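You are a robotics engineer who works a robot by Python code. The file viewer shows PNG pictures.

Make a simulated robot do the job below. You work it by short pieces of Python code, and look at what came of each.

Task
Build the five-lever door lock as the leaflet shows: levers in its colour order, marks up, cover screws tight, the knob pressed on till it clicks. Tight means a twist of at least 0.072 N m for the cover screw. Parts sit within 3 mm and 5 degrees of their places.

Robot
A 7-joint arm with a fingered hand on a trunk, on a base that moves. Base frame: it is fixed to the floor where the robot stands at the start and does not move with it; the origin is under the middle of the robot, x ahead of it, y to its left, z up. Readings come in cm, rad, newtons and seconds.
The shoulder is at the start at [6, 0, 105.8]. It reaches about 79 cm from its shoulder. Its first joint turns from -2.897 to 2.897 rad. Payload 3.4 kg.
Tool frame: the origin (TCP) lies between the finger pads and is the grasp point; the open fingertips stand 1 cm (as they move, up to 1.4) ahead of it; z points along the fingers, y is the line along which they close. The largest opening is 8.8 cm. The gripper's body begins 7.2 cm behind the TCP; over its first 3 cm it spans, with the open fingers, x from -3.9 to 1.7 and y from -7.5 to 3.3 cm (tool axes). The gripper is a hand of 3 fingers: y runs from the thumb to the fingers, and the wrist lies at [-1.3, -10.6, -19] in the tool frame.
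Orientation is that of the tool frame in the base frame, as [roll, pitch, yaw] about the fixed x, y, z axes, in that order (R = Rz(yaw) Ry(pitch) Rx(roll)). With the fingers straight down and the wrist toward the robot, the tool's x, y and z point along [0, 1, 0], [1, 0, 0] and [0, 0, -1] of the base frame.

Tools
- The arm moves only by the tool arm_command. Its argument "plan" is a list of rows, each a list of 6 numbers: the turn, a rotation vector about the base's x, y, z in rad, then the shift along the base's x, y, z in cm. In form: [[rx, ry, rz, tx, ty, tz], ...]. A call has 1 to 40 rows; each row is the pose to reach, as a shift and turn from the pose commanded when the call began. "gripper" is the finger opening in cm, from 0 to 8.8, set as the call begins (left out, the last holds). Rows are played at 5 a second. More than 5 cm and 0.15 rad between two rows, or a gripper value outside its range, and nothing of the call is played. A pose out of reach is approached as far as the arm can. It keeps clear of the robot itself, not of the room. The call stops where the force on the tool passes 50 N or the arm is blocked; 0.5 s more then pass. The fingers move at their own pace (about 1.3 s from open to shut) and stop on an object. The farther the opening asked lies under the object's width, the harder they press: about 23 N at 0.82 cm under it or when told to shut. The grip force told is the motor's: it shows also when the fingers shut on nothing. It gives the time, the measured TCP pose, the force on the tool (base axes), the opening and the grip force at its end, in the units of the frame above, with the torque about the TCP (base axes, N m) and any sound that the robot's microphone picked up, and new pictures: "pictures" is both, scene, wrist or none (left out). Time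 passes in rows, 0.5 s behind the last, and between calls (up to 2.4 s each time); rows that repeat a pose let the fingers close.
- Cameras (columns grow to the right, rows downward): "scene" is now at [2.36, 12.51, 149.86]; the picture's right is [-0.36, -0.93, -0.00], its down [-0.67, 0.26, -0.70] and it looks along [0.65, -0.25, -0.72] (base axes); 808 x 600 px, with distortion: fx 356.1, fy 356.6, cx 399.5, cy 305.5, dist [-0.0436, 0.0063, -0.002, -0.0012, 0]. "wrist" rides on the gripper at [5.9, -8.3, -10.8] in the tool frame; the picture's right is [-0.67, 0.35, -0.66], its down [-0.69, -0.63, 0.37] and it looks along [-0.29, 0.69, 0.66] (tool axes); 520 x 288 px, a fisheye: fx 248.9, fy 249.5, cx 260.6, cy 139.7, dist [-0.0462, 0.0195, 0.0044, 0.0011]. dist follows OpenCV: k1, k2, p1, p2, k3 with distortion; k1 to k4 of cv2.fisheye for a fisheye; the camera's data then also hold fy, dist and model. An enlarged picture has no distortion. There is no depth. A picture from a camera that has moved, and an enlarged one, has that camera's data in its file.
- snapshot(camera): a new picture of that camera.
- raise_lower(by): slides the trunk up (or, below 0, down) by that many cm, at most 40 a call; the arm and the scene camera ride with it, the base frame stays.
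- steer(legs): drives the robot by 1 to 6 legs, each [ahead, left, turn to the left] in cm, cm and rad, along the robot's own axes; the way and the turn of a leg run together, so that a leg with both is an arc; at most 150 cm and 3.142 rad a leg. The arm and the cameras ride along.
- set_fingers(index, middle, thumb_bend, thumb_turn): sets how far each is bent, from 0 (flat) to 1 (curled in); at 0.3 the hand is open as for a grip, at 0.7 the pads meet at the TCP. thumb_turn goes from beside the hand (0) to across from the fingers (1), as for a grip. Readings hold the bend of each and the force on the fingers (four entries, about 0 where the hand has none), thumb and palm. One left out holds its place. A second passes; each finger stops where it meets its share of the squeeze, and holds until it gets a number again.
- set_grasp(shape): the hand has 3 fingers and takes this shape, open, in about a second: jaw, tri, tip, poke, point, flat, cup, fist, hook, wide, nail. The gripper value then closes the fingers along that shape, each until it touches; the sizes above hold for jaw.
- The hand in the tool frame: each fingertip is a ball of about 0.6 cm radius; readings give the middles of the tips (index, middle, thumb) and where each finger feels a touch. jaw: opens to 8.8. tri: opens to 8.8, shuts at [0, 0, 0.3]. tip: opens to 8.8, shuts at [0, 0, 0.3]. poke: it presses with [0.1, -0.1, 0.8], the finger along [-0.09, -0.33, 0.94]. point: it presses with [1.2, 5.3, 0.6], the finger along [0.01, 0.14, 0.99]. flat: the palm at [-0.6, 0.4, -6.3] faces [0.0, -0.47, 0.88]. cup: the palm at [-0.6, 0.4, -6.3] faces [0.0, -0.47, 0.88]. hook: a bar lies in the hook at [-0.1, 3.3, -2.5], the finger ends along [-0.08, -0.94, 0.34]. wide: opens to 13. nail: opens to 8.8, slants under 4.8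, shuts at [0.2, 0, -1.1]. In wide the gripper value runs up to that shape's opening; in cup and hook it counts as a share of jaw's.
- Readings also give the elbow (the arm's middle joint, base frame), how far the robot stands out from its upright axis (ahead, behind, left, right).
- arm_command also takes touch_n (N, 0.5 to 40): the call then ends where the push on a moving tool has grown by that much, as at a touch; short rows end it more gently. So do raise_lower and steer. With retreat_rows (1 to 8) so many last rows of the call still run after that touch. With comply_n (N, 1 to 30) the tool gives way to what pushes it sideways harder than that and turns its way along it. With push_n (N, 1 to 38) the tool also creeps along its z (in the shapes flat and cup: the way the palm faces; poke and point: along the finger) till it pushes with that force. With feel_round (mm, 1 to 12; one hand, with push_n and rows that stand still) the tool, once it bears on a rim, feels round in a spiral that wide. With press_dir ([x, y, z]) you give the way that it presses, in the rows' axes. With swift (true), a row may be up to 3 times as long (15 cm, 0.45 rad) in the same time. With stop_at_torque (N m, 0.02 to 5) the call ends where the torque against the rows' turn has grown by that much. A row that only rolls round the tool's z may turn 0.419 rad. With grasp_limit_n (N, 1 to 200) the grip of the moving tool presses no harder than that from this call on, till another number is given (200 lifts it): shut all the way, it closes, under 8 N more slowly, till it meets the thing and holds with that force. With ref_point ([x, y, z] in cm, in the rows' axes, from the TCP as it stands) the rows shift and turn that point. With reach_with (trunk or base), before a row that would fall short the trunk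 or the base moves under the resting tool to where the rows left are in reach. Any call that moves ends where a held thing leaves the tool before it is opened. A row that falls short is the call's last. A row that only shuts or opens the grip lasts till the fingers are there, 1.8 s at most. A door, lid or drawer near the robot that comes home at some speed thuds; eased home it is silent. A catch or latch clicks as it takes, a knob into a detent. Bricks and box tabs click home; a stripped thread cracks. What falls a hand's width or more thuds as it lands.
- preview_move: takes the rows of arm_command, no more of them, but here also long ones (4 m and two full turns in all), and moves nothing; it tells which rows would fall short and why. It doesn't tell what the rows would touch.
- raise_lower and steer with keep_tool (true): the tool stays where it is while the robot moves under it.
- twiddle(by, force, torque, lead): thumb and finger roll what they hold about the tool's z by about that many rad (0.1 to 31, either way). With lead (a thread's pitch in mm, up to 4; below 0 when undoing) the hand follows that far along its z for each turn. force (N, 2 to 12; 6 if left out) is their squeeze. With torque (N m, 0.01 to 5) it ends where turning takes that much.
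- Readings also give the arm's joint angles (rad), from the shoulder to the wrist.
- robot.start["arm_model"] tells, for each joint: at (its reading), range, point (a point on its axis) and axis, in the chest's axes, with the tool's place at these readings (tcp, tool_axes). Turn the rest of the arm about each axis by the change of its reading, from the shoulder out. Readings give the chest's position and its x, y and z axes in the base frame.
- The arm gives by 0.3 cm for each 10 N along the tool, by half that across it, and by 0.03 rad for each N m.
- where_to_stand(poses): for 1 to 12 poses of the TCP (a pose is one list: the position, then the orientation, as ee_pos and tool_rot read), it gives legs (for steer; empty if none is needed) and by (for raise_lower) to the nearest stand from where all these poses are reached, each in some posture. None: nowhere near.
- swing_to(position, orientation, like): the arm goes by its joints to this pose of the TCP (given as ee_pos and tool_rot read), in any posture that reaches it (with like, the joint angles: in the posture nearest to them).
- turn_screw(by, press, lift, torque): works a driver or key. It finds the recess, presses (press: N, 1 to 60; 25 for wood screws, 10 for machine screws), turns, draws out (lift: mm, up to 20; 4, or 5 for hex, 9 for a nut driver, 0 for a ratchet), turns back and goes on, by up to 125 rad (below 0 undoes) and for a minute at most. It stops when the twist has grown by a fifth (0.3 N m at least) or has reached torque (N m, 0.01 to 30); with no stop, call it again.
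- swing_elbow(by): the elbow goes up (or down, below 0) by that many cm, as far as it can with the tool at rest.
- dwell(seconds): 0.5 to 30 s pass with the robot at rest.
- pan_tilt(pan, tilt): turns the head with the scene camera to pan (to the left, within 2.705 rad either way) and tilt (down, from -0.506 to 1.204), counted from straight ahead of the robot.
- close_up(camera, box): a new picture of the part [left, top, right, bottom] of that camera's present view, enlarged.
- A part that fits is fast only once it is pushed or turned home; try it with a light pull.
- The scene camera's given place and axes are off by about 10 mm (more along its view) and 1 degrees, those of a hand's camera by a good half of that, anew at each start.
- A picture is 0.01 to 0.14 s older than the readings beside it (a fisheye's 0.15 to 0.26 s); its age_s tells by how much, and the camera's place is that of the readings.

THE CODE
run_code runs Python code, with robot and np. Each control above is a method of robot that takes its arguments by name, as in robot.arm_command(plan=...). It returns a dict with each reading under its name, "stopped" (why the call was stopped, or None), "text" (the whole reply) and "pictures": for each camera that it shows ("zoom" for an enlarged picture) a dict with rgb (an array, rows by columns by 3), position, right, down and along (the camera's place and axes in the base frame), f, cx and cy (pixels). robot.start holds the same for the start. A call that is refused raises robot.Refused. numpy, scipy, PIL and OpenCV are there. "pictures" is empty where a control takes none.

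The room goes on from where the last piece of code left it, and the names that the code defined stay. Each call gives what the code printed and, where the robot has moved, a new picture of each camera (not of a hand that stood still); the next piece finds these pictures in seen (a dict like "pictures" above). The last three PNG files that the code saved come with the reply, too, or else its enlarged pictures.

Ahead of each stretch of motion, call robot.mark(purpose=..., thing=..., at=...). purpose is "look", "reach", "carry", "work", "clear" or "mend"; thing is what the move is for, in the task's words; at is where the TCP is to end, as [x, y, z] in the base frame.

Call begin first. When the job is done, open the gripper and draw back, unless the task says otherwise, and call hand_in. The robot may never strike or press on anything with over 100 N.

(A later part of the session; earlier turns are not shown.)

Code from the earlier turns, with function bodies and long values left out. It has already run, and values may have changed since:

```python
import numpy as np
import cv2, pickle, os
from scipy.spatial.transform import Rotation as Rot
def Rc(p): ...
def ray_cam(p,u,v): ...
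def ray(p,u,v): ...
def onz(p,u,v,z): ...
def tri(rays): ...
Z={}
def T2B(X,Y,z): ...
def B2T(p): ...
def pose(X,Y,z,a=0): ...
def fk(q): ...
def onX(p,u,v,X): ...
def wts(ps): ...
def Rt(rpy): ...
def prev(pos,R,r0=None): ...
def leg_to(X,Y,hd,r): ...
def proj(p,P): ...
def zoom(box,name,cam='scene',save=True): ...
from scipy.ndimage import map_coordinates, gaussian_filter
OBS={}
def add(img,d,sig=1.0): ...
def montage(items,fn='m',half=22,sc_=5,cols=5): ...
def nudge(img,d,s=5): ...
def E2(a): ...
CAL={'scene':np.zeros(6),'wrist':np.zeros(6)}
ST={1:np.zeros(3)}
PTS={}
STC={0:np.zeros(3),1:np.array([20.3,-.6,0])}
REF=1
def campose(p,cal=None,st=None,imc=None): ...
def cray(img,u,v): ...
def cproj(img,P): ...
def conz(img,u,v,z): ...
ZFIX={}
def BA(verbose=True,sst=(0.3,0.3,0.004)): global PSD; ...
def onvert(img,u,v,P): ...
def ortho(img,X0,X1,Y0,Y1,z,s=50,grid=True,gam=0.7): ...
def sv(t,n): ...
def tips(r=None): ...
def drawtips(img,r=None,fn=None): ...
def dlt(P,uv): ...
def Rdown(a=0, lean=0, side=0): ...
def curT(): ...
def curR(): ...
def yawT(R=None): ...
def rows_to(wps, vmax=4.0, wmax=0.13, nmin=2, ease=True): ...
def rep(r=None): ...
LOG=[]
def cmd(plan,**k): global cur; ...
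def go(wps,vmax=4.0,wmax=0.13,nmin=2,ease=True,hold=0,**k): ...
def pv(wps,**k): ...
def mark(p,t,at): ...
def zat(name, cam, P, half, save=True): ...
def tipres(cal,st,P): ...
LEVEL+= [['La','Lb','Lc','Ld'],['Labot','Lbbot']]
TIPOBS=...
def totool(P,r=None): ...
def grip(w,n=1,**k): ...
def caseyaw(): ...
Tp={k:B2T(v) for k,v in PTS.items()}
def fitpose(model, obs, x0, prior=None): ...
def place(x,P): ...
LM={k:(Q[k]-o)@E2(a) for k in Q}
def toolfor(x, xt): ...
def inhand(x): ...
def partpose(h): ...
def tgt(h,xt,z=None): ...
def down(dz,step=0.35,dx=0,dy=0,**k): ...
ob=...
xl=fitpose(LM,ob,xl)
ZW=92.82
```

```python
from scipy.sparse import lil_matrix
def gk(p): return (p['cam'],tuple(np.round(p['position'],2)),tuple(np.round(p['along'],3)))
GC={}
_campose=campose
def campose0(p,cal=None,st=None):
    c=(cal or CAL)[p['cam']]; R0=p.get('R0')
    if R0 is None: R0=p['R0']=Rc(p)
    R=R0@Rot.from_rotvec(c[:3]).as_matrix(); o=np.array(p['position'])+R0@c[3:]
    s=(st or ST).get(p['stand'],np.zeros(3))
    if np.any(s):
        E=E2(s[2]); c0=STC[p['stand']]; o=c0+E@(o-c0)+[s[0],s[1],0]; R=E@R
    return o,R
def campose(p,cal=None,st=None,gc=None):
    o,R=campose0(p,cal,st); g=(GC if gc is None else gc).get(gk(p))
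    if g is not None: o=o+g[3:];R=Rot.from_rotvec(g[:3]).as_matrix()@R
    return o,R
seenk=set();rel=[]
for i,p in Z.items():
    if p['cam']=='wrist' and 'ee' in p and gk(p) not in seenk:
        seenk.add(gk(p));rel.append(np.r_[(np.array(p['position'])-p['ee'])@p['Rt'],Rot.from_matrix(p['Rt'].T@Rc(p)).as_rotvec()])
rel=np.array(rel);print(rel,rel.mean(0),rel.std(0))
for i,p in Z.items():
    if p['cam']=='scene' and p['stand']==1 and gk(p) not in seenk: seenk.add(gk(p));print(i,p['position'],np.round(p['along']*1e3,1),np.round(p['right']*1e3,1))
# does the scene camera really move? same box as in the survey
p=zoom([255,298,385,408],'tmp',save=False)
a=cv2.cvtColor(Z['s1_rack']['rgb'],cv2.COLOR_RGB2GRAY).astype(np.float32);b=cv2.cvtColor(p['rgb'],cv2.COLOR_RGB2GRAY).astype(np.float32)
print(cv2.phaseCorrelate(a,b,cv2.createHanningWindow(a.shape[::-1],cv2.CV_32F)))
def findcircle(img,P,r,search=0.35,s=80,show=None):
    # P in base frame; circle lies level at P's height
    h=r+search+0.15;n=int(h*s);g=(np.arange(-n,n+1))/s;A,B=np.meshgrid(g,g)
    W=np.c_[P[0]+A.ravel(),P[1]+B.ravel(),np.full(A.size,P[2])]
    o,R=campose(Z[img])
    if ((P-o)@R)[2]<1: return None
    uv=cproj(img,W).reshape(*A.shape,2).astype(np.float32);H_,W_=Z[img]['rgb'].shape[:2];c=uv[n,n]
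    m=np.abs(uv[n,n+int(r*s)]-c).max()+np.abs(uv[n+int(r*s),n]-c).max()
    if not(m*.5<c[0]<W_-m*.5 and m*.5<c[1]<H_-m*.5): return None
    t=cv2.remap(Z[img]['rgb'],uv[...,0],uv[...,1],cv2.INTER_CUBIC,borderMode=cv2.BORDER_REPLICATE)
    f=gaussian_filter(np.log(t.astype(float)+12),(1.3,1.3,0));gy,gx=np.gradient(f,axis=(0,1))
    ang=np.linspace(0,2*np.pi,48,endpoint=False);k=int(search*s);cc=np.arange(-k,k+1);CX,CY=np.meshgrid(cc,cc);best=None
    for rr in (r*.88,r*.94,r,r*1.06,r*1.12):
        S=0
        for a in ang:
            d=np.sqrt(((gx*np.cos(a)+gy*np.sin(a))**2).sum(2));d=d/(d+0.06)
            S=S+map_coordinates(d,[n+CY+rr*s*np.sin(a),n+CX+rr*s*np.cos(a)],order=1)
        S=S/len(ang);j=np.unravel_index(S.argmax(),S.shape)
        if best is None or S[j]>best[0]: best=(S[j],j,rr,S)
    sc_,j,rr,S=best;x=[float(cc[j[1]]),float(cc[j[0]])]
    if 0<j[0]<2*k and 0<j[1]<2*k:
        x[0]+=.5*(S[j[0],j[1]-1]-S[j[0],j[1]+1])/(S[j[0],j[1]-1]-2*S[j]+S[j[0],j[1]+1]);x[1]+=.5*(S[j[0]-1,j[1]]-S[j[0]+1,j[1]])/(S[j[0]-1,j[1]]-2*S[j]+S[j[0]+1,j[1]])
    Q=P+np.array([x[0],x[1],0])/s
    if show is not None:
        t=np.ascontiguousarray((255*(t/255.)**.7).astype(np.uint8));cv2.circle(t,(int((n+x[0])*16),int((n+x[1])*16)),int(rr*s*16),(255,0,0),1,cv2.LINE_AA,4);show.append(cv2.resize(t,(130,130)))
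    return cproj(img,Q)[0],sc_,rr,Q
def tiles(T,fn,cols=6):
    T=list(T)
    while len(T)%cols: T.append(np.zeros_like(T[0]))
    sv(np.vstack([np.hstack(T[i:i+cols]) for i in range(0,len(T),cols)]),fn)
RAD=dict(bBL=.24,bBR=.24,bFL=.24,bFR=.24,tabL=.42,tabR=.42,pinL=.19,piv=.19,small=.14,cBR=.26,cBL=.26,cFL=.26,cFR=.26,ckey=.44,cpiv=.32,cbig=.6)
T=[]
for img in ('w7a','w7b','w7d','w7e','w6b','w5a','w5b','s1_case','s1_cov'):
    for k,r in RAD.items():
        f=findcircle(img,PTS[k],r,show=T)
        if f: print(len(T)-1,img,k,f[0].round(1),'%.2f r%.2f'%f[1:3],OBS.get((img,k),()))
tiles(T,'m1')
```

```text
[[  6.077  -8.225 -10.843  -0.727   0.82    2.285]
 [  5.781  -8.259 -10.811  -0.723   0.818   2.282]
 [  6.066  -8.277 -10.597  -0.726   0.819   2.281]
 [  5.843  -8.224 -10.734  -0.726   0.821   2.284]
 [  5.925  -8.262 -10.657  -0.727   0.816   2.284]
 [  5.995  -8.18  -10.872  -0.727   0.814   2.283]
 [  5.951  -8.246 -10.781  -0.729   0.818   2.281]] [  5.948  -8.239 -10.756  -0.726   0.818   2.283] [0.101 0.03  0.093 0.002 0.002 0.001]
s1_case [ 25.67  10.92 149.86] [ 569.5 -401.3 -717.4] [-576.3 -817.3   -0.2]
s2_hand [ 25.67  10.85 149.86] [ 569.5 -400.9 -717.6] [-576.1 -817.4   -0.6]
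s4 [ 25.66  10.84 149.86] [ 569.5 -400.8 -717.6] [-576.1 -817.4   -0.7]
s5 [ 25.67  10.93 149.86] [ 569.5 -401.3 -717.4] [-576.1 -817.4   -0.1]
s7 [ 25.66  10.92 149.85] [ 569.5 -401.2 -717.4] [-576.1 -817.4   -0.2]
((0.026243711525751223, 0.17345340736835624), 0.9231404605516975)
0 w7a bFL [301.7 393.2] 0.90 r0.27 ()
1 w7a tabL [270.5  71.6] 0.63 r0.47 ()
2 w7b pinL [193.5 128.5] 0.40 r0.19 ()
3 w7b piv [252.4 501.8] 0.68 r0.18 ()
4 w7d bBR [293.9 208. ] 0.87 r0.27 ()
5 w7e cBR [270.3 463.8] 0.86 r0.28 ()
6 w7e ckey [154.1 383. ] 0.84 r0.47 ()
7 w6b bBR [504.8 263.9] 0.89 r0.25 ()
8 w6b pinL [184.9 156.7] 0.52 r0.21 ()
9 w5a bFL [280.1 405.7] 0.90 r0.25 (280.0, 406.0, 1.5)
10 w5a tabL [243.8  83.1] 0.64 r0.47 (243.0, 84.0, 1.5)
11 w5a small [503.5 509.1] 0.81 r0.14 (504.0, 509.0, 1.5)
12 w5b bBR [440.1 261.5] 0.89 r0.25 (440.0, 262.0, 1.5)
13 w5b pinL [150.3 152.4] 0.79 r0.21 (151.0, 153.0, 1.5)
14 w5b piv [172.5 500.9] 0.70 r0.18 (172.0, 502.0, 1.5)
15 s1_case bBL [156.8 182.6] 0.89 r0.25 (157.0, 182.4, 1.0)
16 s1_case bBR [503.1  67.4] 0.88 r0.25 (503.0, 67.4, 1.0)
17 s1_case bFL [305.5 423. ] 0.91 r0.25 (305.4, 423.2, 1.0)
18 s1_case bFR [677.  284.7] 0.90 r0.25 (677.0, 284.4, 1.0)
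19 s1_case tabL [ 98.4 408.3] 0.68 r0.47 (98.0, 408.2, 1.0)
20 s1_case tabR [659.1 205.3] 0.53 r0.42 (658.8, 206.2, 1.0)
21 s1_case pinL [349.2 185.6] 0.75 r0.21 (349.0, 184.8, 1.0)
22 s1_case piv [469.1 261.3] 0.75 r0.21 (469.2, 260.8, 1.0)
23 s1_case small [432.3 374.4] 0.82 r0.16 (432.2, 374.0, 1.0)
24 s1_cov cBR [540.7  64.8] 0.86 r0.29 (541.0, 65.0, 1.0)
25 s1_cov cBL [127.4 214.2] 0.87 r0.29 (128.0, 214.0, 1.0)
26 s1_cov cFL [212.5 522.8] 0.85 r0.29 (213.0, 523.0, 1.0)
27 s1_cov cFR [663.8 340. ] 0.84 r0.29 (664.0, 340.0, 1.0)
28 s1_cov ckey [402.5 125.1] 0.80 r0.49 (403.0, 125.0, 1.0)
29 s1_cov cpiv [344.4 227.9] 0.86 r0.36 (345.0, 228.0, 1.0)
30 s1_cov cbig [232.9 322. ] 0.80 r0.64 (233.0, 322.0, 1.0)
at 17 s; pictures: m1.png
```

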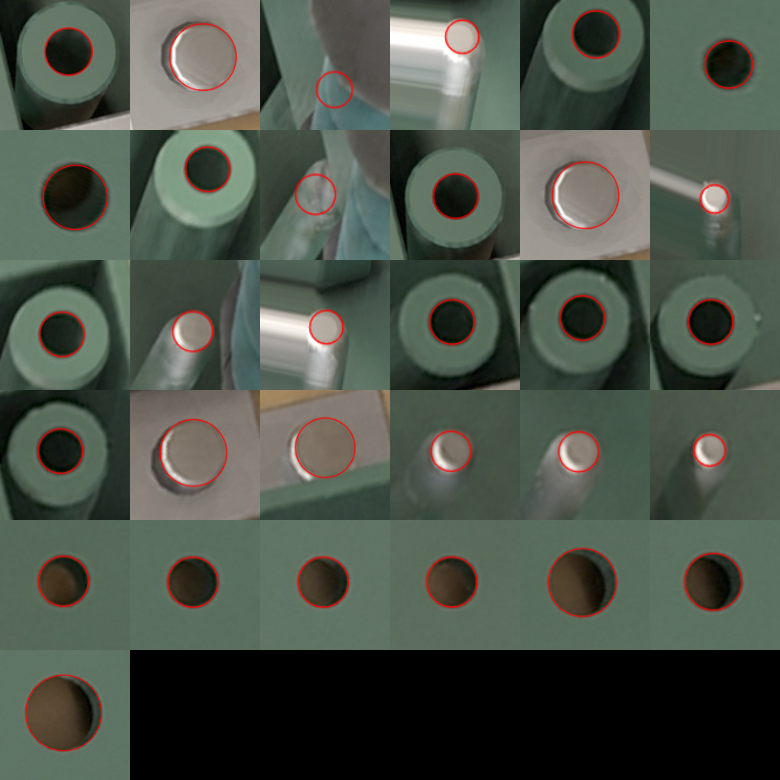

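```python
RAD.update(bBL=.25,bBR=.25,bFL=.25,bFR=.25,tabL=.46,tabR=.46,pinL=.2,piv=.2,small=.15,cBR=.29,cBL=.29,cFL=.29,cFR=.29,ckey=.48,cpiv=.35,cbig=.64)
def auto(img,ks=None,thr=0.72,sig=None,T=None,search=0.35):
    out=[]
    for k in (ks or [k for k in RAD if not k.startswith('tab')]):
        if k not in PTS: continue
        f=findcircle(img,PTS[k],RAD[k],search=search,show=T)
        if f and f[1]>thr: OBS[(img,k)]=(f[0][0],f[0][1],sig or 0.8);out.append(k)
    return out
for img in ('w7a','w7d','w7e','w6b','w5a','w5b','s1_case','s1_cov','s_case','w_case','w1_case','s_cov','w2_case'): print(img,auto(img))
add('w7b',dict(piv=(252.4,501.8)),1.5);add('w6b',dict(piv=(222,505)),2);add('w7a',dict(tabL=(270.5,71.6)),1.5);add('w7d',dict(cornerBR=(334,193)),2)
add('w7e',dict(Bp=(211,246),Kp=(362,390)),1.5)
TC_t=rel[:,:3].mean(0);TC_R=Rot.from_rotvec(rel[:,3:]).mean().as_matrix()
TIPW=[]
for img,X,uv,s in TIPOBS:
    if Z[img]['cam']=='wrist': TIPW.append((img,(X-Z[img]['ee'])@Z[img]['Rt'],uv,s))
TIPS=[t for t in TIPOBS if Z[t[0]]['cam']=='scene']
def toolcam(cal=None):
    c=(cal or CAL)['wrist'];return TC_t+TC_R@c[3:],TC_R@Rot.from_rotvec(c[:3]).as_matrix()
def tipres(cal,st,P):
    out=[];o,R=toolcam(cal)
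    for img,X,uv,s in TIPW:
        q=(X-o)@R;d=ray_cam(Z[img],*uv);out+=list((q[:2]-d[:2]/d[2]*q[2])/s)
    for img,X,uv,s in TIPS:
        p=Z[img];o,R=campose0(p,cal,st);q=(X-o)@R;d=ray_cam(p,*uv);out+=list((q[:2]-d[:2]/d[2]*q[2])/(s+.04))
    return np.array(out)
GSIG={'scene':(0.0003,0.03),'wrist':(0.0015,0.08)}
def BA(verbose=True,sst=(0.1,0.1,0.002)):
    global PSD,Tp
    cnt={}
    for (_,k) in OBS: cnt[k]=cnt.get(k,0)+1
    names=sorted(k for k in cnt if cnt[k]>=2);obs=[(i,k,*OBS[(i,k)]) for (i,k) in OBS if cnt[k]>=2]
    for k in names:
        if k not in PTS: PTS[k]=tri([cray(i,u,v) for (i,k2,u,v,s) in obs if k2==k])[0]
    stands=sorted({Z[i]['stand'] for i,*_ in obs}-{REF});idx={k:n for n,k in enumerate(names)}
    imgs=sorted({o[0] for o in obs});groups=sorted({gk(Z[i]) for i in imgs});G={g:n for n,g in enumerate(groups)}
    gp={gk(Z[i]):Z[i] for i in imgs};gp=[gp[g] for g in groups]
    og=np.array([G[gk(Z[o[0]])] for o in obs]);op=np.array([idx[o[1]] for o in obs]);d=np.array([ray_cam(Z[o[0]],o[2],o[3]) for o in obs])
    w=np.array([Z[o[0]]['f']/o[4] for o in obs]);sg=np.array([o[4] for o in obs])
    gs=np.array([[GSIG[g[0]][0]]*3+[GSIG[g[0]][1]]*3 for g in groups])
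    n0=12+3*len(stands);n1=n0+6*len(groups)
    x0=np.r_[CAL['scene'],CAL['wrist'],np.concatenate([ST.get(s,np.zeros(3)) for s in stands]+[[]]),np.concatenate([GC.get(g,np.zeros(6)) for g in groups]),np.concatenate([PTS[k] for k in names])]
    R0=np.array([Rc(p) for p in gp]);O0=np.array([p['position'] for p in gp]);isw=np.array([g[0]=='wrist' for g in groups]);gst=np.array([p['stand'] for p in gp])
    lv=[[idx[k] for k in L if k in idx] for L in LEVEL];lv=[l for l in lv if len(l)>1];zf=[(idx[k],*v) for k,v in ZFIX.items() if k in idx]
    def un(x):
        cal={'scene':x[:6],'wrist':x[6:12]};st={s:x[12+3*n:15+3*n] for n,s in enumerate(stands)};st[REF]=np.zeros(3)
        return cal,st,x[n0:n1].reshape(-1,6),x[n1:].reshape(-1,3)
    def res(x):
        cal,st,g,P=un(x);c=np.where(isw[:,None],cal['wrist'],cal['scene'])
        R=R0@Rot.from_rotvec(c[:,:3]).as_matrix();O=O0+np.einsum('nij,nj->ni',R0,c[:,3:])
        for s in stands:
            m=gst==s;E=E2(st[s][2]);O[m]=STC[s]+(O[m]-STC[s])@E.T+[st[s][0],st[s][1],0];R[m]=E@R[m]
        O=O+g[:,3:];R=Rot.from_rotvec(g[:,:3]).as_matrix()@R
        q=np.einsum('ni,nij->nj',P[op]-O[og],R[og]);e=(q[:,:2]/q[:,2:]-d[:,:2]/d[:,2:])*w[:,None]
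        out=[e.ravel(),cal['scene'][:3]/0.012,cal['scene'][3:]/np.array([.7,.7,1.2]),cal['wrist'][:3]/0.008,cal['wrist'][3:]/np.array([.4,.4,.7])]
        out+=[st[s]/np.array(sst) for s in stands]+[(g/gs).ravel()]
        out+=[(P[l,2]-P[l,2].mean())/0.015 for l in lv]+[[(P[i,2]-z)/s for i,z,s in zf]]+[tipres(cal,st,None)]
        return np.concatenate(out)
    x=x0.copy()
    for it in range(4):
        r0=res(x);J=np.empty((len(r0),len(x)))
        for j in range(len(x)):
            xx=x.copy();xx[j]+=1e-6;J[:,j]=(res(xx)-r0)/1e-6
        for it2 in range(4):
            r1=r0 if it2==0 else r0+J@dx
            ww=1/np.sqrt(1+(r1/2.5)**2);Hh=J.T@(J*ww[:,None]);dx=-np.linalg.solve(Hh,J.T@(r0*ww))
        x+=dx
        if np.abs(dx).max()<2e-3: break
    cal,st,g,P=un(x);CAL.update({k:v.copy() for k,v in cal.items()});ST.update(st)
    for k in names: PTS[k]=P[idx[k]].copy()
    for k,n in G.items(): GC[k]=g[n].copy()
    sd=np.sqrt(np.diag(np.linalg.inv(Hh)));PSD={k:sd[n1+3*idx[k]:n1+3*idx[k]+3] for k in names};Tp={k:B2T(v) for k,v in PTS.items()}
    e=res(x)[:2*len(obs)].reshape(-1,2);n=np.linalg.norm(e,axis=1)
    print('BA rms %.2f'%np.sqrt((n**2).mean()),'bad',[(obs[j][0],obs[j][1],(e[j]*sg[j]).round(1).tolist()) for j in np.where(n>3)[0]])
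    if verbose:
        print('scene',CAL['scene'][:3]*57.3,CAL['scene'][3:],'sd',sd[:3]*57.3,sd[3:6]);print('wrist',CAL['wrist'][:3]*57.3,CAL['wrist'][3:],'sd',sd[6:9]*57.3,sd[9:12]);print('stands',ST)
        for k,n_ in G.items():
            p=gp[n_]
            if p['cam']=='wrist' and 'ee' in p: print([i for i in imgs if gk(Z[i])==k][0],'corr',g[n_,:3]*57.3,g[n_,3:],'by TCP',p['ee']+p['Rt']@TC_t-p['position'])
BA()
for k in ('pinL','piv','small','sq','bBL','bBR','bFL','bFR','tabL'): print(k,Tp[k],PSD[k])
```

```text
w7a ['bFL']
w7d ['bBR']
w7e ['cBR', 'ckey']
w6b ['bBR']
w5a ['bFL', 'small']
w5b ['bBR', 'pinL']
s1_case ['bBL', 'bBR', 'bFL', 'bFR', 'pinL', 'piv', 'small']
s1_cov ['cBR', 'cBL', 'cFL', 'cFR', 'ckey', 'cpiv', 'cbig']
s_case ['bBL', 'bBR', 'bFL', 'bFR']
w_case ['bBL', 'bBR', 'bFL', 'bFR']
w1_case ['bBL', 'bBR', 'bFL', 'bFR', 'piv', 'small']
s_cov ['cBR', 'cBL', 'cFL', 'cFR', 'ckey', 'cpiv', 'cbig']
w2_case ['bBR']
BA rms 0.66 bad [('w7e', 'Kp', [-2.1, -5.1])]
scene [ 0.265 -0.055  0.231] [ 0.293 -0.103 -0.286] sd [0.084 0.1   0.118] [0.143 0.129 0.174]
wrist [ 0.318  0.142 -0.179] [ 0.298 -0.376 -0.733] sd [0.111 0.097 0.122] [0.05  0.057 0.122]
stands {1: array([0., 0., 0.]), 0: array([-0.018,  0.009, -0.   ])}
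w1_case corr [ 0.007  0.052 -0.025] [-0.028 -0.024  0.026] by TCP [-0.044 -0.121 -0.087]
w3 corr [-0.008 -0.002 -0.03 ] [-0.036 -0.053  0.052] by TCP [-0.007 -0.119  0.163]
w2_case corr [-0.    -0.002  0.035] [ 0.002  0.056 -0.079] by TCP [ 0.054  0.159 -0.055]
w7a corr [-0.013 -0.017  0.007] [-0.004  0.038 -0.049] by TCP [ 0.008 -0.003 -0.025]
w6b corr [0.009 0.01  0.002] [-0.035  0.015 -0.015] by TCP [-0.058 -0.027 -0.122]
w5a corr [-0.065 -0.032  0.027] [ 0.017 -0.064  0.151] by TCP [0.021 0.018 0.101]
pinL [ 57.454 -15.426  91.793] [0.087 0.099 0.1  ]
piv [ 52.401 -16.592  93.377] [0.081 0.093 0.09 ]
small [ 49.722 -13.776  92.161] [0.084 0.092 0.092]
sq [ 53.998 -20.565  94.56 ] [0.087 0.1   0.107]
bBL [59.378 -8.886 92.79 ] [0.094 0.095 0.085]
bBR [ 59.382 -22.695  92.79 ] [0.076 0.092 0.083]
bFL [49.383 -8.878 92.789] [0.089 0.091 0.085]
bFR [ 49.388 -22.687  92.79 ] [0.077 0.092 0.084]
tabL [54.363 -4.586 88.667] [0.1   0.095 0.09 ]
at 17 s; pictures: none, as the robot has not moved
```

```python
del OBS[('w7e','Kp')]
Q={k:B2T(conz('s1_latch',*OBS[('s1_latch',k)][:2],Tp['Labot'][2]+h)) for k,h in dict(Ls1=1.2,Ls2=1.2,Ls3=1.2,Ls4=1.2,LtF=1.2,LtB=1.2,LtFb=0).items()}
for k in ('La','Lb','Lc','Ld','Labot','Lbbot'): Q[k]=Tp[k]
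o=(Q['Lb']+Q['Lc'])/2;o[2]=Tp['Labot'][2];tl=(Q['LtF']+Q['LtB'])/2;a=np.arctan2(-(o-tl)[0],(o-tl)[1]);print(np.degrees(a))
LM={k:(Q[k]-o)@E2(a) for k in Q}
print({k:v.round(2).tolist() for k,v in LM.items()})
xl=fitpose(LM,ob,xl)
ob6=[('w6c','La',136,133),('w6c','Lb',403,359),('w6c','Lc',480,231),('w6c','Ld',333,99),('w6c','Labot',65,205),('w6c','Lbbot',320,413),('w6b','LtF',412,276),('w6b','LtB',422,199),('w6b','LtFb',357,284)]
x6=fitpose(LM,ob6,[57.3,-9.8,92.8,0,0,0])
print('mid plate back end',B2T(conz('w5c',130,318,92.79)),B2T(conz('s1_case',169,262,92.79)),'back plate',B2T(conz('s7c',292,289,92.79)),B2T(conz('s1_case',138,209,92.79)))
print('now head front/back bottom at wall',place(xl,[-1.0,2.0,0]),place(xl,[1.0,2.0,0]),'before',place(x6,[-1.0,2.0,0]),place(x6,[1.0,2.0,0]))
print('slot bottom at pin',place(xl,[0,-5.5,0]),Tp['pinL'],caseyaw())
```

```text
1.6765547190364143
{'Ls1': [0.31, -4.24, 1.2], 'Ls2': [-0.38, -4.19, 1.2], 'Ls3': [-0.33, -5.97, 1.2], 'Ls4': [0.34, -6.01, 1.2], 'LtF': [-0.7, -8.92, 1.2], 'LtB': [0.7, -8.98, 1.2], 'LtFb': [-0.68, -8.99, 0.0], 'La': [-1.02, 3.36, 1.65], 'Lb': [-0.97, -0.02, 1.65], 'Lc': [0.97, 0.02, 1.66], 'Ld': [0.95, 2.14, 1.66], 'Labot': [-1.05, 3.37, 0.0], 'Lbbot': [-0.98, -0.06, 0.0]}
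pose [57.113 -9.728 92.727  8.975 -0.975  3.725] sd [0.029 0.016 0.035 0.149 0.498 0.152] res(mm) [0.5 0.  0.2 0.3 0.3 0.3 0.2 0.1 0.1 0.1 0.5 0.3 0.2 0.4 0.6]
pose [57.341 -9.79  92.94   0.519 -1.117  0.385] sd [0.043 0.015 0.052 0.288 0.682 0.23 ] res(mm) [0.1 0.1 0.3 0.1 0.1 0.4 0.5 0.2 0.1]
mid plate back end [56.324 -7.818 92.79 ] [56.312 -7.756 92.79 ] back plate [58.579 -7.81  92.79 ] [58.622 -7.788 92.79 ]
now head front/back bottom at wall [55.982 -7.822 93.022] [57.977 -7.692 93.056] before [56.328 -7.797 92.939] [58.327 -7.783 92.978]
slot bottom at pin [ 57.481 -15.148  91.87 ] [ 57.454 -15.426  91.793] (np.float64(-0.04562656072438169), np.float64(0.017345100827741388))
at 17 s; pictures: none, as the robot has not moved
```

```python
mark('mend','latch',(57.5,-11.9,92))
xt=np.array([57.46,Tp['pinL'][1]-0.45+5.99,93.15,0,0,0.0]);print(xt)
p1=curT()+[0,0,0.35]
go([(p1,None),toolfor(xl,xt)],vmax=0.5,wmax=0.05)
p=zoom([160,122,245,200],'w8c','wrist');p=zoom([225,205,335,288],'w8b','wrist');p=zoom([80,150,190,288],'w8a','wrist',False);p=zoom([290,215,370,288],'w8d','wrist',False);p=zoom([0,10,100,100],'w8e','wrist',False)
p=zoom([434,336,474,372],'s8c')
for i in 'abde': print(auto('w8'+i))
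```

```text
[57.46  -9.886 93.15   0.     0.     0.   ]
t 19.9 T [ 57.618 -11.985  94.15 ] yaw -2.73 tilt [ 3.11 -5.12] F [-0.1 -0.4 -0.9] w 0.69 g 14.1 stop None
   q [-0.709, -0.387, -1.272, 2.452, -0.241, 0.169, -0.431] elbow [ 21.5  -4.2 130.4] chest z 105.68 tips [[0.61, 0.87, 0.41], [-1.01, 1.15, 0.27], [0.05, -1.2, 0.3]] ff [10.0, 3.9, 0.1, 0.0, 14.3, 0.0]
    touch: [[0.54, 0.61, 0.4], [-1.02, 0.69, 0.18], [0.05, -0.81, 0.27]] | joints allow a turn about the tool's z of: [0.175, -3.491]
['bFL']
['bBR', 'piv']
['bBR']
['cBR', 'ckey']
at 20 s; pictures: scene, wrist, w8c.png, w8b.png, s8c.png
```

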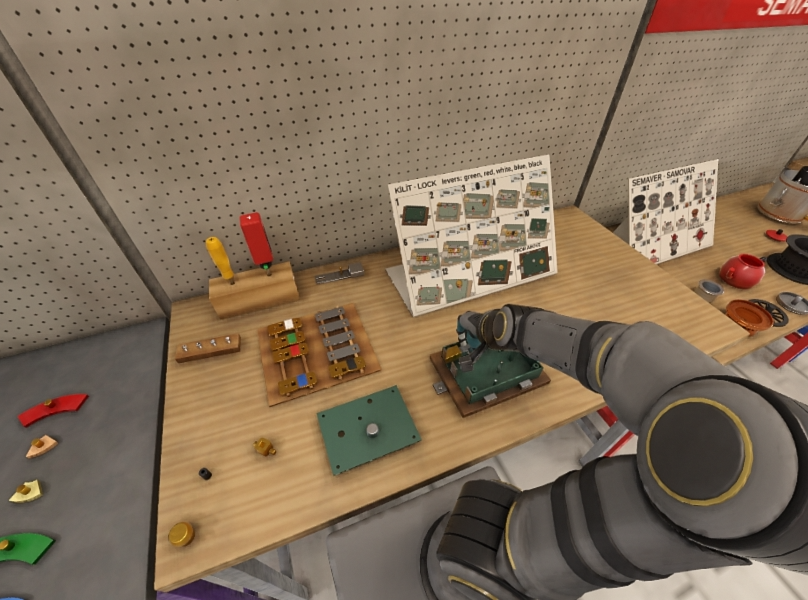

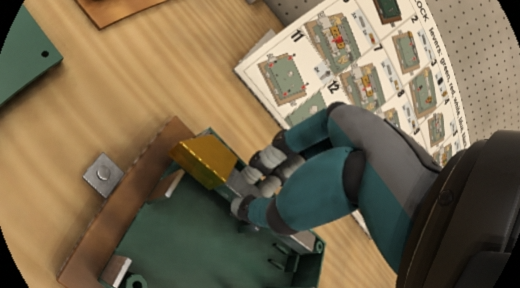

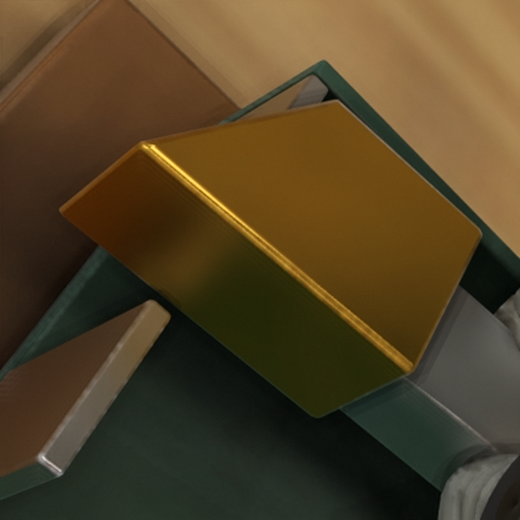

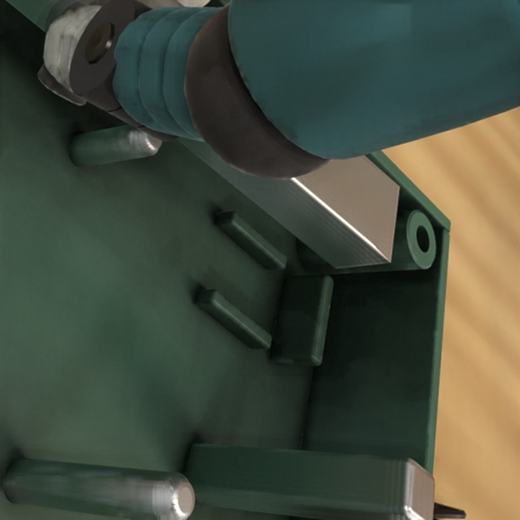

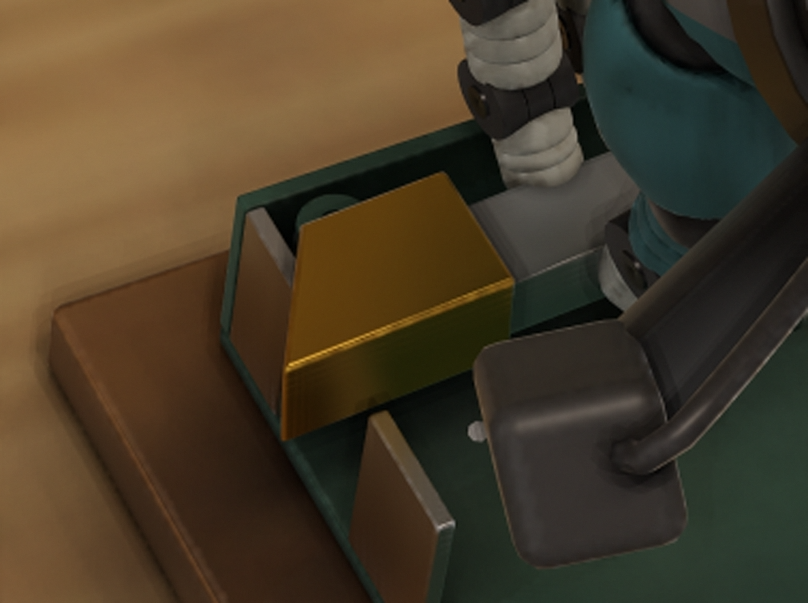

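```python
BA(False)
ob=[('w8c','La',146,144),('w8c','Lb',412,370),('w8c','Lc',483,234),('w8c','Ld',336,99),('w8c','Labot',59,210),('w8c','Lbbot',316,419),('w8b','LtF',391,262),('w8b','LtB',400,187),('w8b','LtFb',335,269),
 ('s8c','La',286,368),('s8c','Lb',513,281),('s8c','Lc',444,171),('s8c','Ld',301,226),('s8c','Labot',283,441)]
xl=fitpose(LM,ob,xt)
for n,a,b in [('midback',('w8c',159,307),('s8c',378,413)),('midfront',('w8c',50,464),('s8c',445,526))]:
    x,e=tri([cray(*a),cray(*b)]);print(n,B2T(x),np.round(e,2))
print(Tp['pinL'],Tp['bBL'],caseyaw())
```

```text
BA rms 0.59 bad []
pose [57.471 -9.955 92.961 -3.813 -0.219 -0.188] sd [0.034 0.024 0.043 0.214 0.539 0.147] res(mm) [0.2 0.3 0.3 0.1 0.1 0.6 0.4 0.1 0.1 0.  0.2 0.4 0.1 0.1]
midback [56.197 -7.876 92.995] [0. 0.]
midfront [54.48  -8.008 92.62 ] [0.01 0.01]
[ 57.444 -15.436  91.816] [59.37  -8.901 92.811] (np.float64(-0.049333061988768016), np.float64(0.0011148396651237485))
at 20 s; pictures: none, as the robot has not moved
```

```python
mark('carry','latch',(57.5,-11.9,92))
xt=np.array([57.44,-9.9,92.5,0,0,0.0])
hL=inhand(xl)
go([tgt(hL,xt,92.6),tgt(hL,xt,92.0),tgt(hL,xt,89.8)],vmax=0.35,wmax=0.03,ease=False,touch_n=2.5)
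print(partpose(hL))
p=zat('w9','wrist',curT()+[0,0,-1],95)
p=zat('s9','scene',curT()+[0,-2,0],50)
```

```text
t 21.9 T [ 57.834 -11.943  92.72 ] yaw -2.67 tilt [ 3.17 -1.69] F [-0.2  0.  -1.3] w 0.71 g 13.9 stop stopped in row 8: the force on the tool changed by as much as was asked; the commanded pose now lies on the row's line, as far along as the tool got
   q [-0.866, -0.438, -1.459, 2.435, -0.236, 0.164, -0.466] elbow [ 21.5  -5.8 129.6] chest z 105.68 tips [[0.61, 0.87, 0.41], [-0.99, 1.06, 0.24], [0.05, -1.2, 0.3]] ff [10.0, 4.0, 0.1, 0.0, 14.4, 0.1]
    touch: [[0.64, 0.6, 0.35], [-0.97, 0.58, 0.23], [-0.01, -0.82, 0.3]] | joints allow a turn about the tool's z of: [0.175, -3.491] | stopped in row 8: the force on the tool changed by as much as was asked; the commanded pose now lies on the row's line, as far along as the tool got
[57.686 -9.845 91.654 -0.373 -0.257 -0.152]
at 22 s; pictures: scene, wrist, w9.png, s9.png
```

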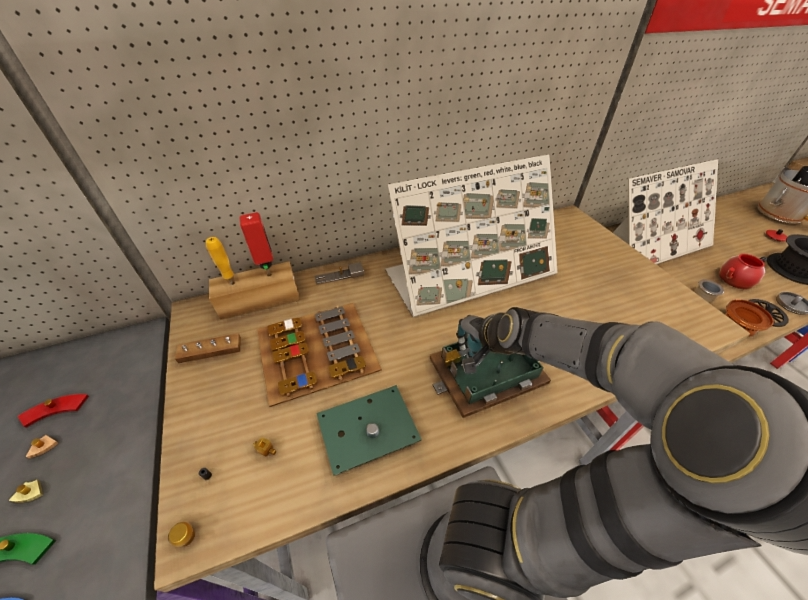

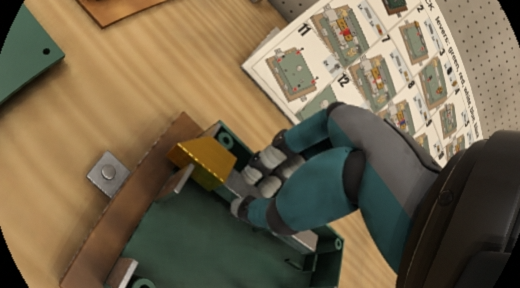

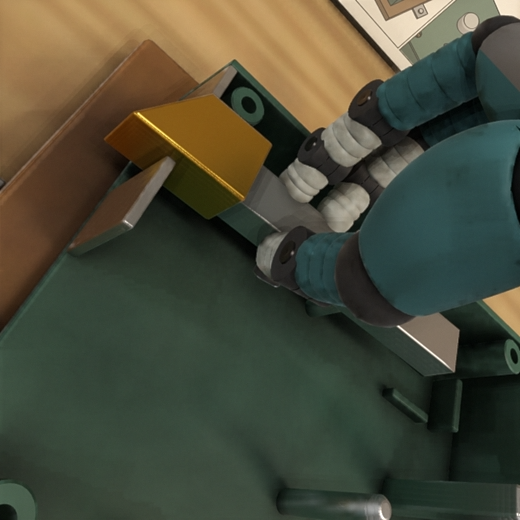

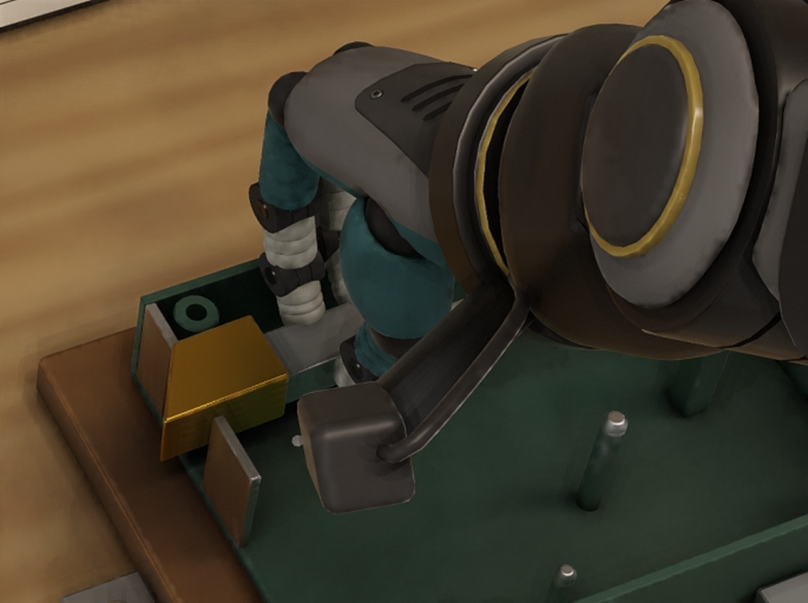

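```python
p=zoom([160,122,245,200],'w9c','wrist');p=zoom([225,205,335,288],'w9b','wrist');p=zoom([80,150,190,288],'w9a','wrist',False);p=zoom([290,215,370,288],'w9d','wrist',False);p=zoom([0,10,100,100],'w9e','wrist',False)
p=zoom([434,336,474,372],'s9c')
for i in 'abcde': print(auto('w9'+i))
print(auto('s9c',['bBL']))
```

```text
['bFL']
['bBR']
['bBL']
['bBR']
['cBR', 'ckey']
['bBL']
at 22 s; pictures: w9c.png, w9b.png, s9c.png
```

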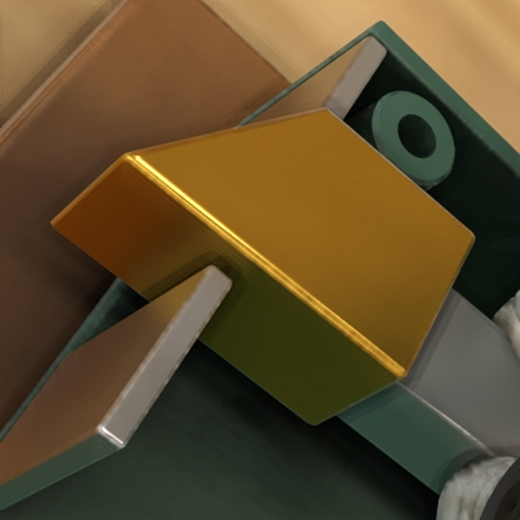

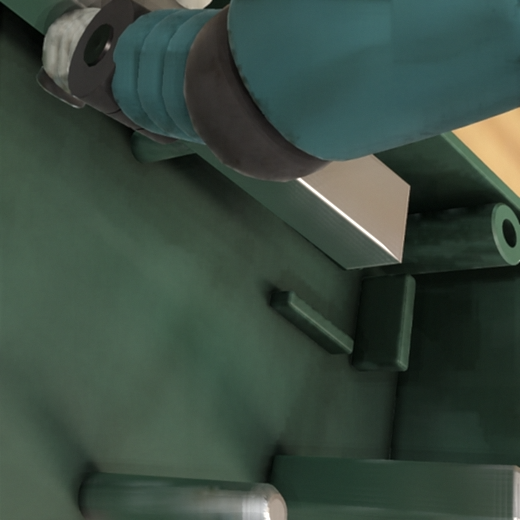

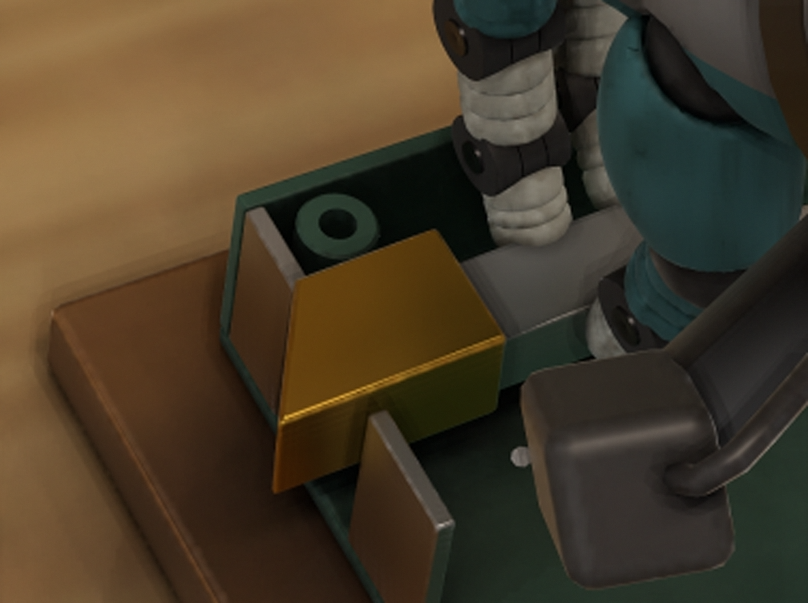

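```python
BA(False)
ob=[('w9c','La',129,155),('w9c','Lb',404,377),('w9c','Lc',475,236),('w9c','Ld',326,109),('w9c','Labot',51,222),('w9c','Lbbot',315,425),('w9b','LtF',402,262),('w9b','LtB',410,186),('w9b','LtFb',346,269),
 ('s9c','La',281,419),('s9c','Lb',503,338),('s9c','Lc',436,229),('s9c','Ld',296,280),('s9c','Labot',273,493),('s9c','Lbbot',496,411)]
xl=fitpose(LM,ob,xt)
print('slot bottom at pin',place(xl,[0,-5.55,0]),'pin',Tp['pinL'],'head',place(xl,[0,2,0]))
```

```text
BA rms 0.58 bad []
pose [ 57.563 -10.002  91.532  -2.697  -0.755  -0.329] sd [0.031 0.021 0.041 0.207 0.551 0.144] res(mm) [0.1 0.2 0.1 0.2 0.1 0.5 0.6 0.1 0.1 0.5 0.1 0.4 0.3 0.2 0.6]
slot bottom at pin [ 57.528 -15.546  91.793] pin [ 57.453 -15.43   91.823] head [57.576 -8.005 91.438]
at 22 s; pictures: none, as the robot has not moved
```

```python
d=T2B(-0.13,0.08,0)
rows=[[0,0,0,float(d[0]),float(d[1]),0.05]]*2+[[0,0,0,float(d[0]),float(d[1]),-0.2*i] for i in range(1,10)]
cmd(rows,touch_n=3.5)
print(partpose(hL))
p=zat('w10','wrist',curT()+[0,0,-1],95)
p=zat('s10','scene',curT()+[0,-2,0],50)
```

```text
t 23.5 T [ 57.358 -11.976  92.69 ] yaw -2.67 tilt [ 3.17 -1.69] F [-0.2  0.8 -1.2] w 0.7 g 14.0 stop stopped in row 5: the force on the tool changed by as much as was asked; the commanded pose now lies on the row's line, as far along as the tool got
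   q [-0.855, -0.438, -1.45, 2.443, -0.236, 0.159, -0.466] elbow [ 21.4  -5.9 129.5] chest z 105.68 tips [[0.61, 0.87, 0.41], [-0.99, 1.06, 0.24], [0.05, -1.2, 0.3]] ff [10.3, 5.0, 0.0, 0.0, 14.2, 0.0]
    touch: [[0.54, 0.59, 0.41], [-1.06, 0.58, 0.23], [0.14, -0.82, 0.26]] | joints allow a turn about the tool's z of: [0.175, -3.491] | stopped in row 5: the force on the tool changed by as much as was asked; the commanded pose now lies on the row's line, as far along as the tool got
[57.211 -9.878 91.624 -0.373 -0.257 -0.152]
at 23 s; pictures: scene, wrist, w10.png, s10.png
```

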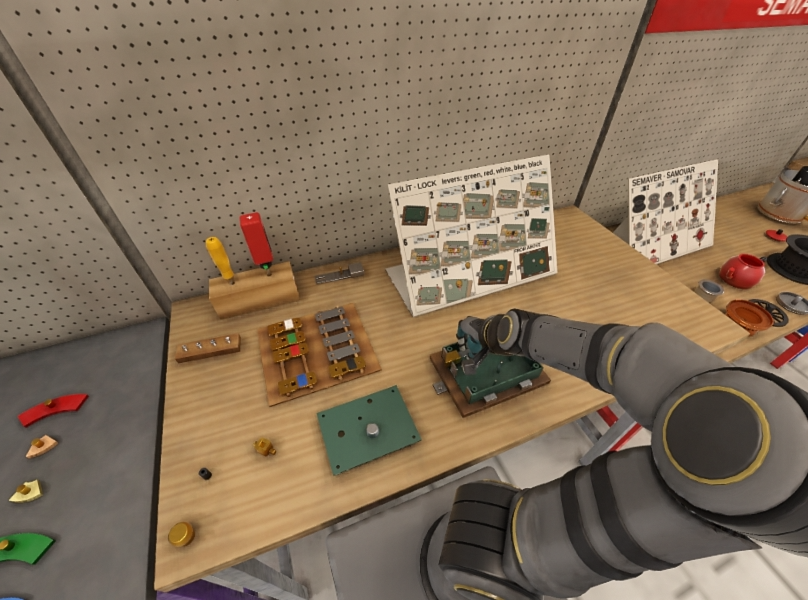

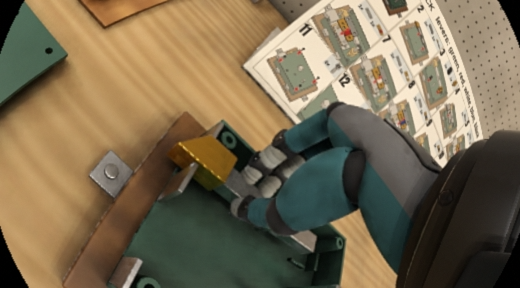

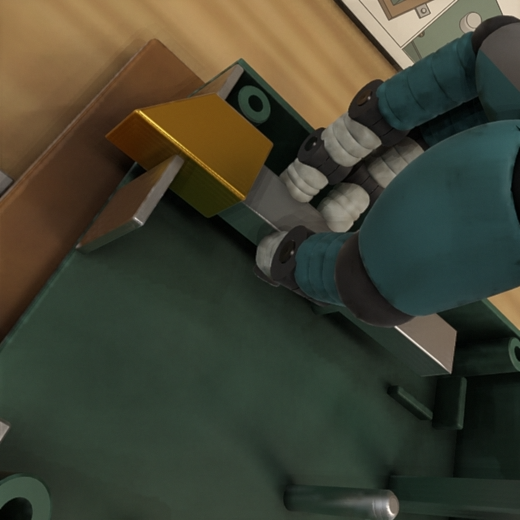

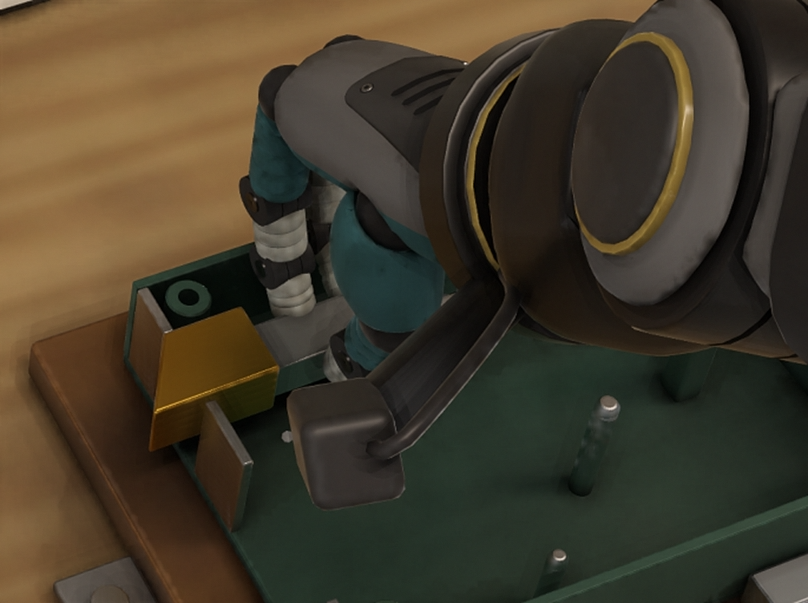

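```python
p=zoom([160,122,245,200],'w10c','wrist');p=zoom([225,205,335,288],'w10b','wrist');p=zoom([80,150,190,288],'w10a','wrist',False);p=zoom([290,215,370,288],'w10d','wrist',False);p=zoom([0,10,100,100],'w10e','wrist',False)
p=zoom([434,336,474,372],'s10c')
for i in 'abcde': print(auto('w10'+i))
print(auto('s10c',['bBL']))
BA(False)
def track(a,b,uv,w=14):
    A=cv2.cvtColor(Z[a]['rgb'],cv2.COLOR_RGB2GRAY);B=cv2.cvtColor(Z[b]['rgb'],cv2.COLOR_RGB2GRAY)
    q,st,_=cv2.calcOpticalFlowPyrLK(A,B,np.float32([[uv]]),None,winSize=(2*w+1,2*w+1),maxLevel=1);return q[0,0]
ob2=[(i.replace('9','10'),k,*track(i,i.replace('9','10'),(u,v))) for i,k,u,v in ob]
print([(o[1],np.round(o[2:])) for o in ob2])
xl=fitpose(LM,ob2,xt)
print('slot bottom at pin',place(xl,[0,-5.55,0]),'pin',Tp['pinL'],'head',place(xl,[0,2,0]))
```

```text
['bFL']
[]
['bBL']
['bBR']
['cBR', 'ckey']
['bBL']
BA rms 0.58 bad []
[('La', array([134., 150.], dtype=float32)), ('Lb', array([405., 376.], dtype=float32)), ('Lc', array([478., 234.], dtype=float32)), ('Ld', array([339., 113.], dtype=float32)), ('Labot', array([ 54., 215.], dtype=float32)), ('Lbbot', array([316., 421.], dtype=float32)), ('LtF', array([396., 264.], dtype=float32)), ('LtB', array([405., 188.], dtype=float32)), ('LtFb', array([350., 273.], dtype=float32)), ('La', array([277., 430.], dtype=float32)), ('Lb', array([498., 352.], dtype=float32)), ('Lc', array([433., 241.], dtype=float32)), ('Ld', array([300., 287.], dtype=float32)), ('Labot', array([267., 504.], dtype=float32)), ('Lbbot', array([490., 424.], dtype=float32))]
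pose [57.446 -9.887 91.463 -2.144 -1.158 -0.701] sd [0.035 0.025 0.047 0.283 0.629 0.176] res(mm) [0.1 0.3 0.1 1.2 0.2 0.5 0.2 0.5 1.3 0.5 0.3 0.3 1.2 0.2 0.7]
slot bottom at pin [ 57.374 -15.433  91.671] pin [ 57.447 -15.435  91.831] head [57.472 -7.889 91.388]
at 23 s; pictures: w10c.png, w10b.png, s10c.png
```

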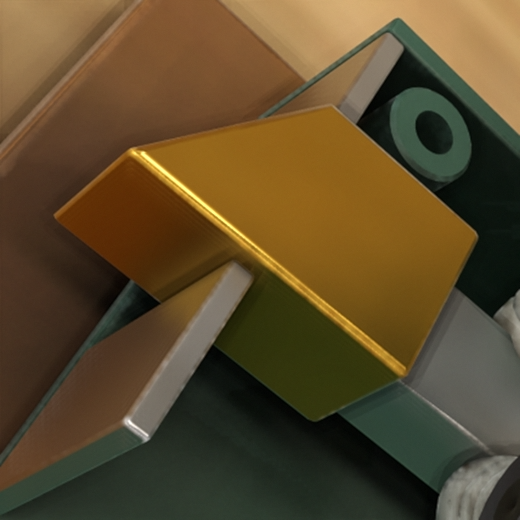

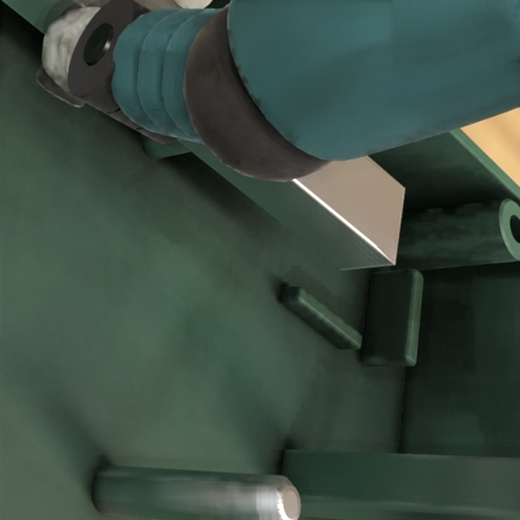

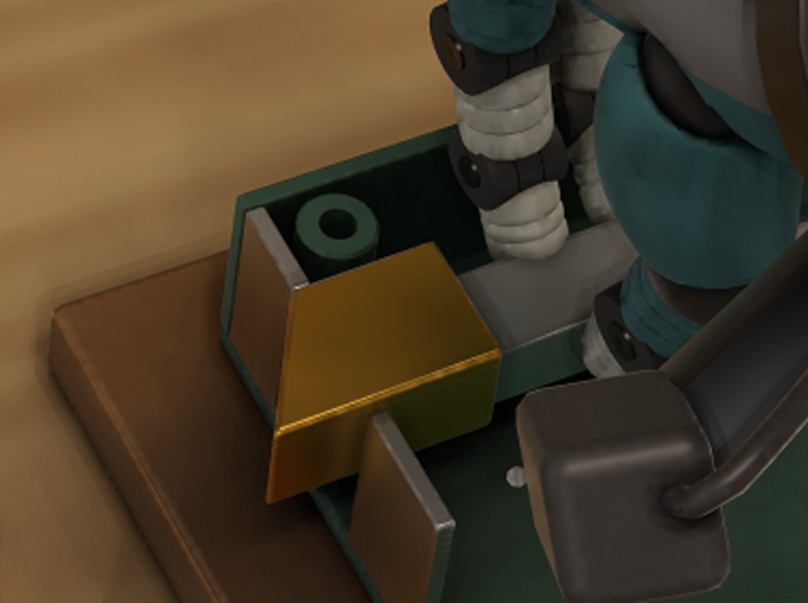

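```python
d=T2B(0.05,0,0)
r=cmd([[0,0,0,float(d[0]),float(d[1]),-0.12]]+[[0,0,0,float(d[0]),float(d[1]),-0.28]]*5)
print(r['wrist_torque'])
p=zoom([160,122,245,200],'w11c','wrist');p=zoom([225,205,335,288],'w11b','wrist');p=zoom([434,336,474,372],'s11c')
```

```text
t 24.7 T [ 57.518 -11.958  92.61 ] yaw -2.62 tilt [ 3.44 -1.93] F [-2.1  2.3  5.4] w 0.71 g 14.5 stop None
   q [-0.866, -0.44, -1.464, 2.445, -0.237, 0.147, -0.469] elbow [ 21.5  -6.2 129.3] chest z 105.77 tips [[0.61, 0.87, 0.41], [-0.99, 1.06, 0.24], [0.14, -1.26, 0.28]] ff [9.9, 12.1, 0.0, 0.0, 14.9, 0.0]
    mean force: [-1.42, 1.89, 4.77] | touch: [[0.55, 0.56, 0.38], [-1.01, 2.6, 0.0], [0.12, -0.81, 0.32]] | joints allow a turn about the tool's z of: [0.349, -3.491]
[-0.12, -0.19, -0.01]
at 25 s; pictures: scene, wrist, w11c.png, w11b.png, s11c.png
```

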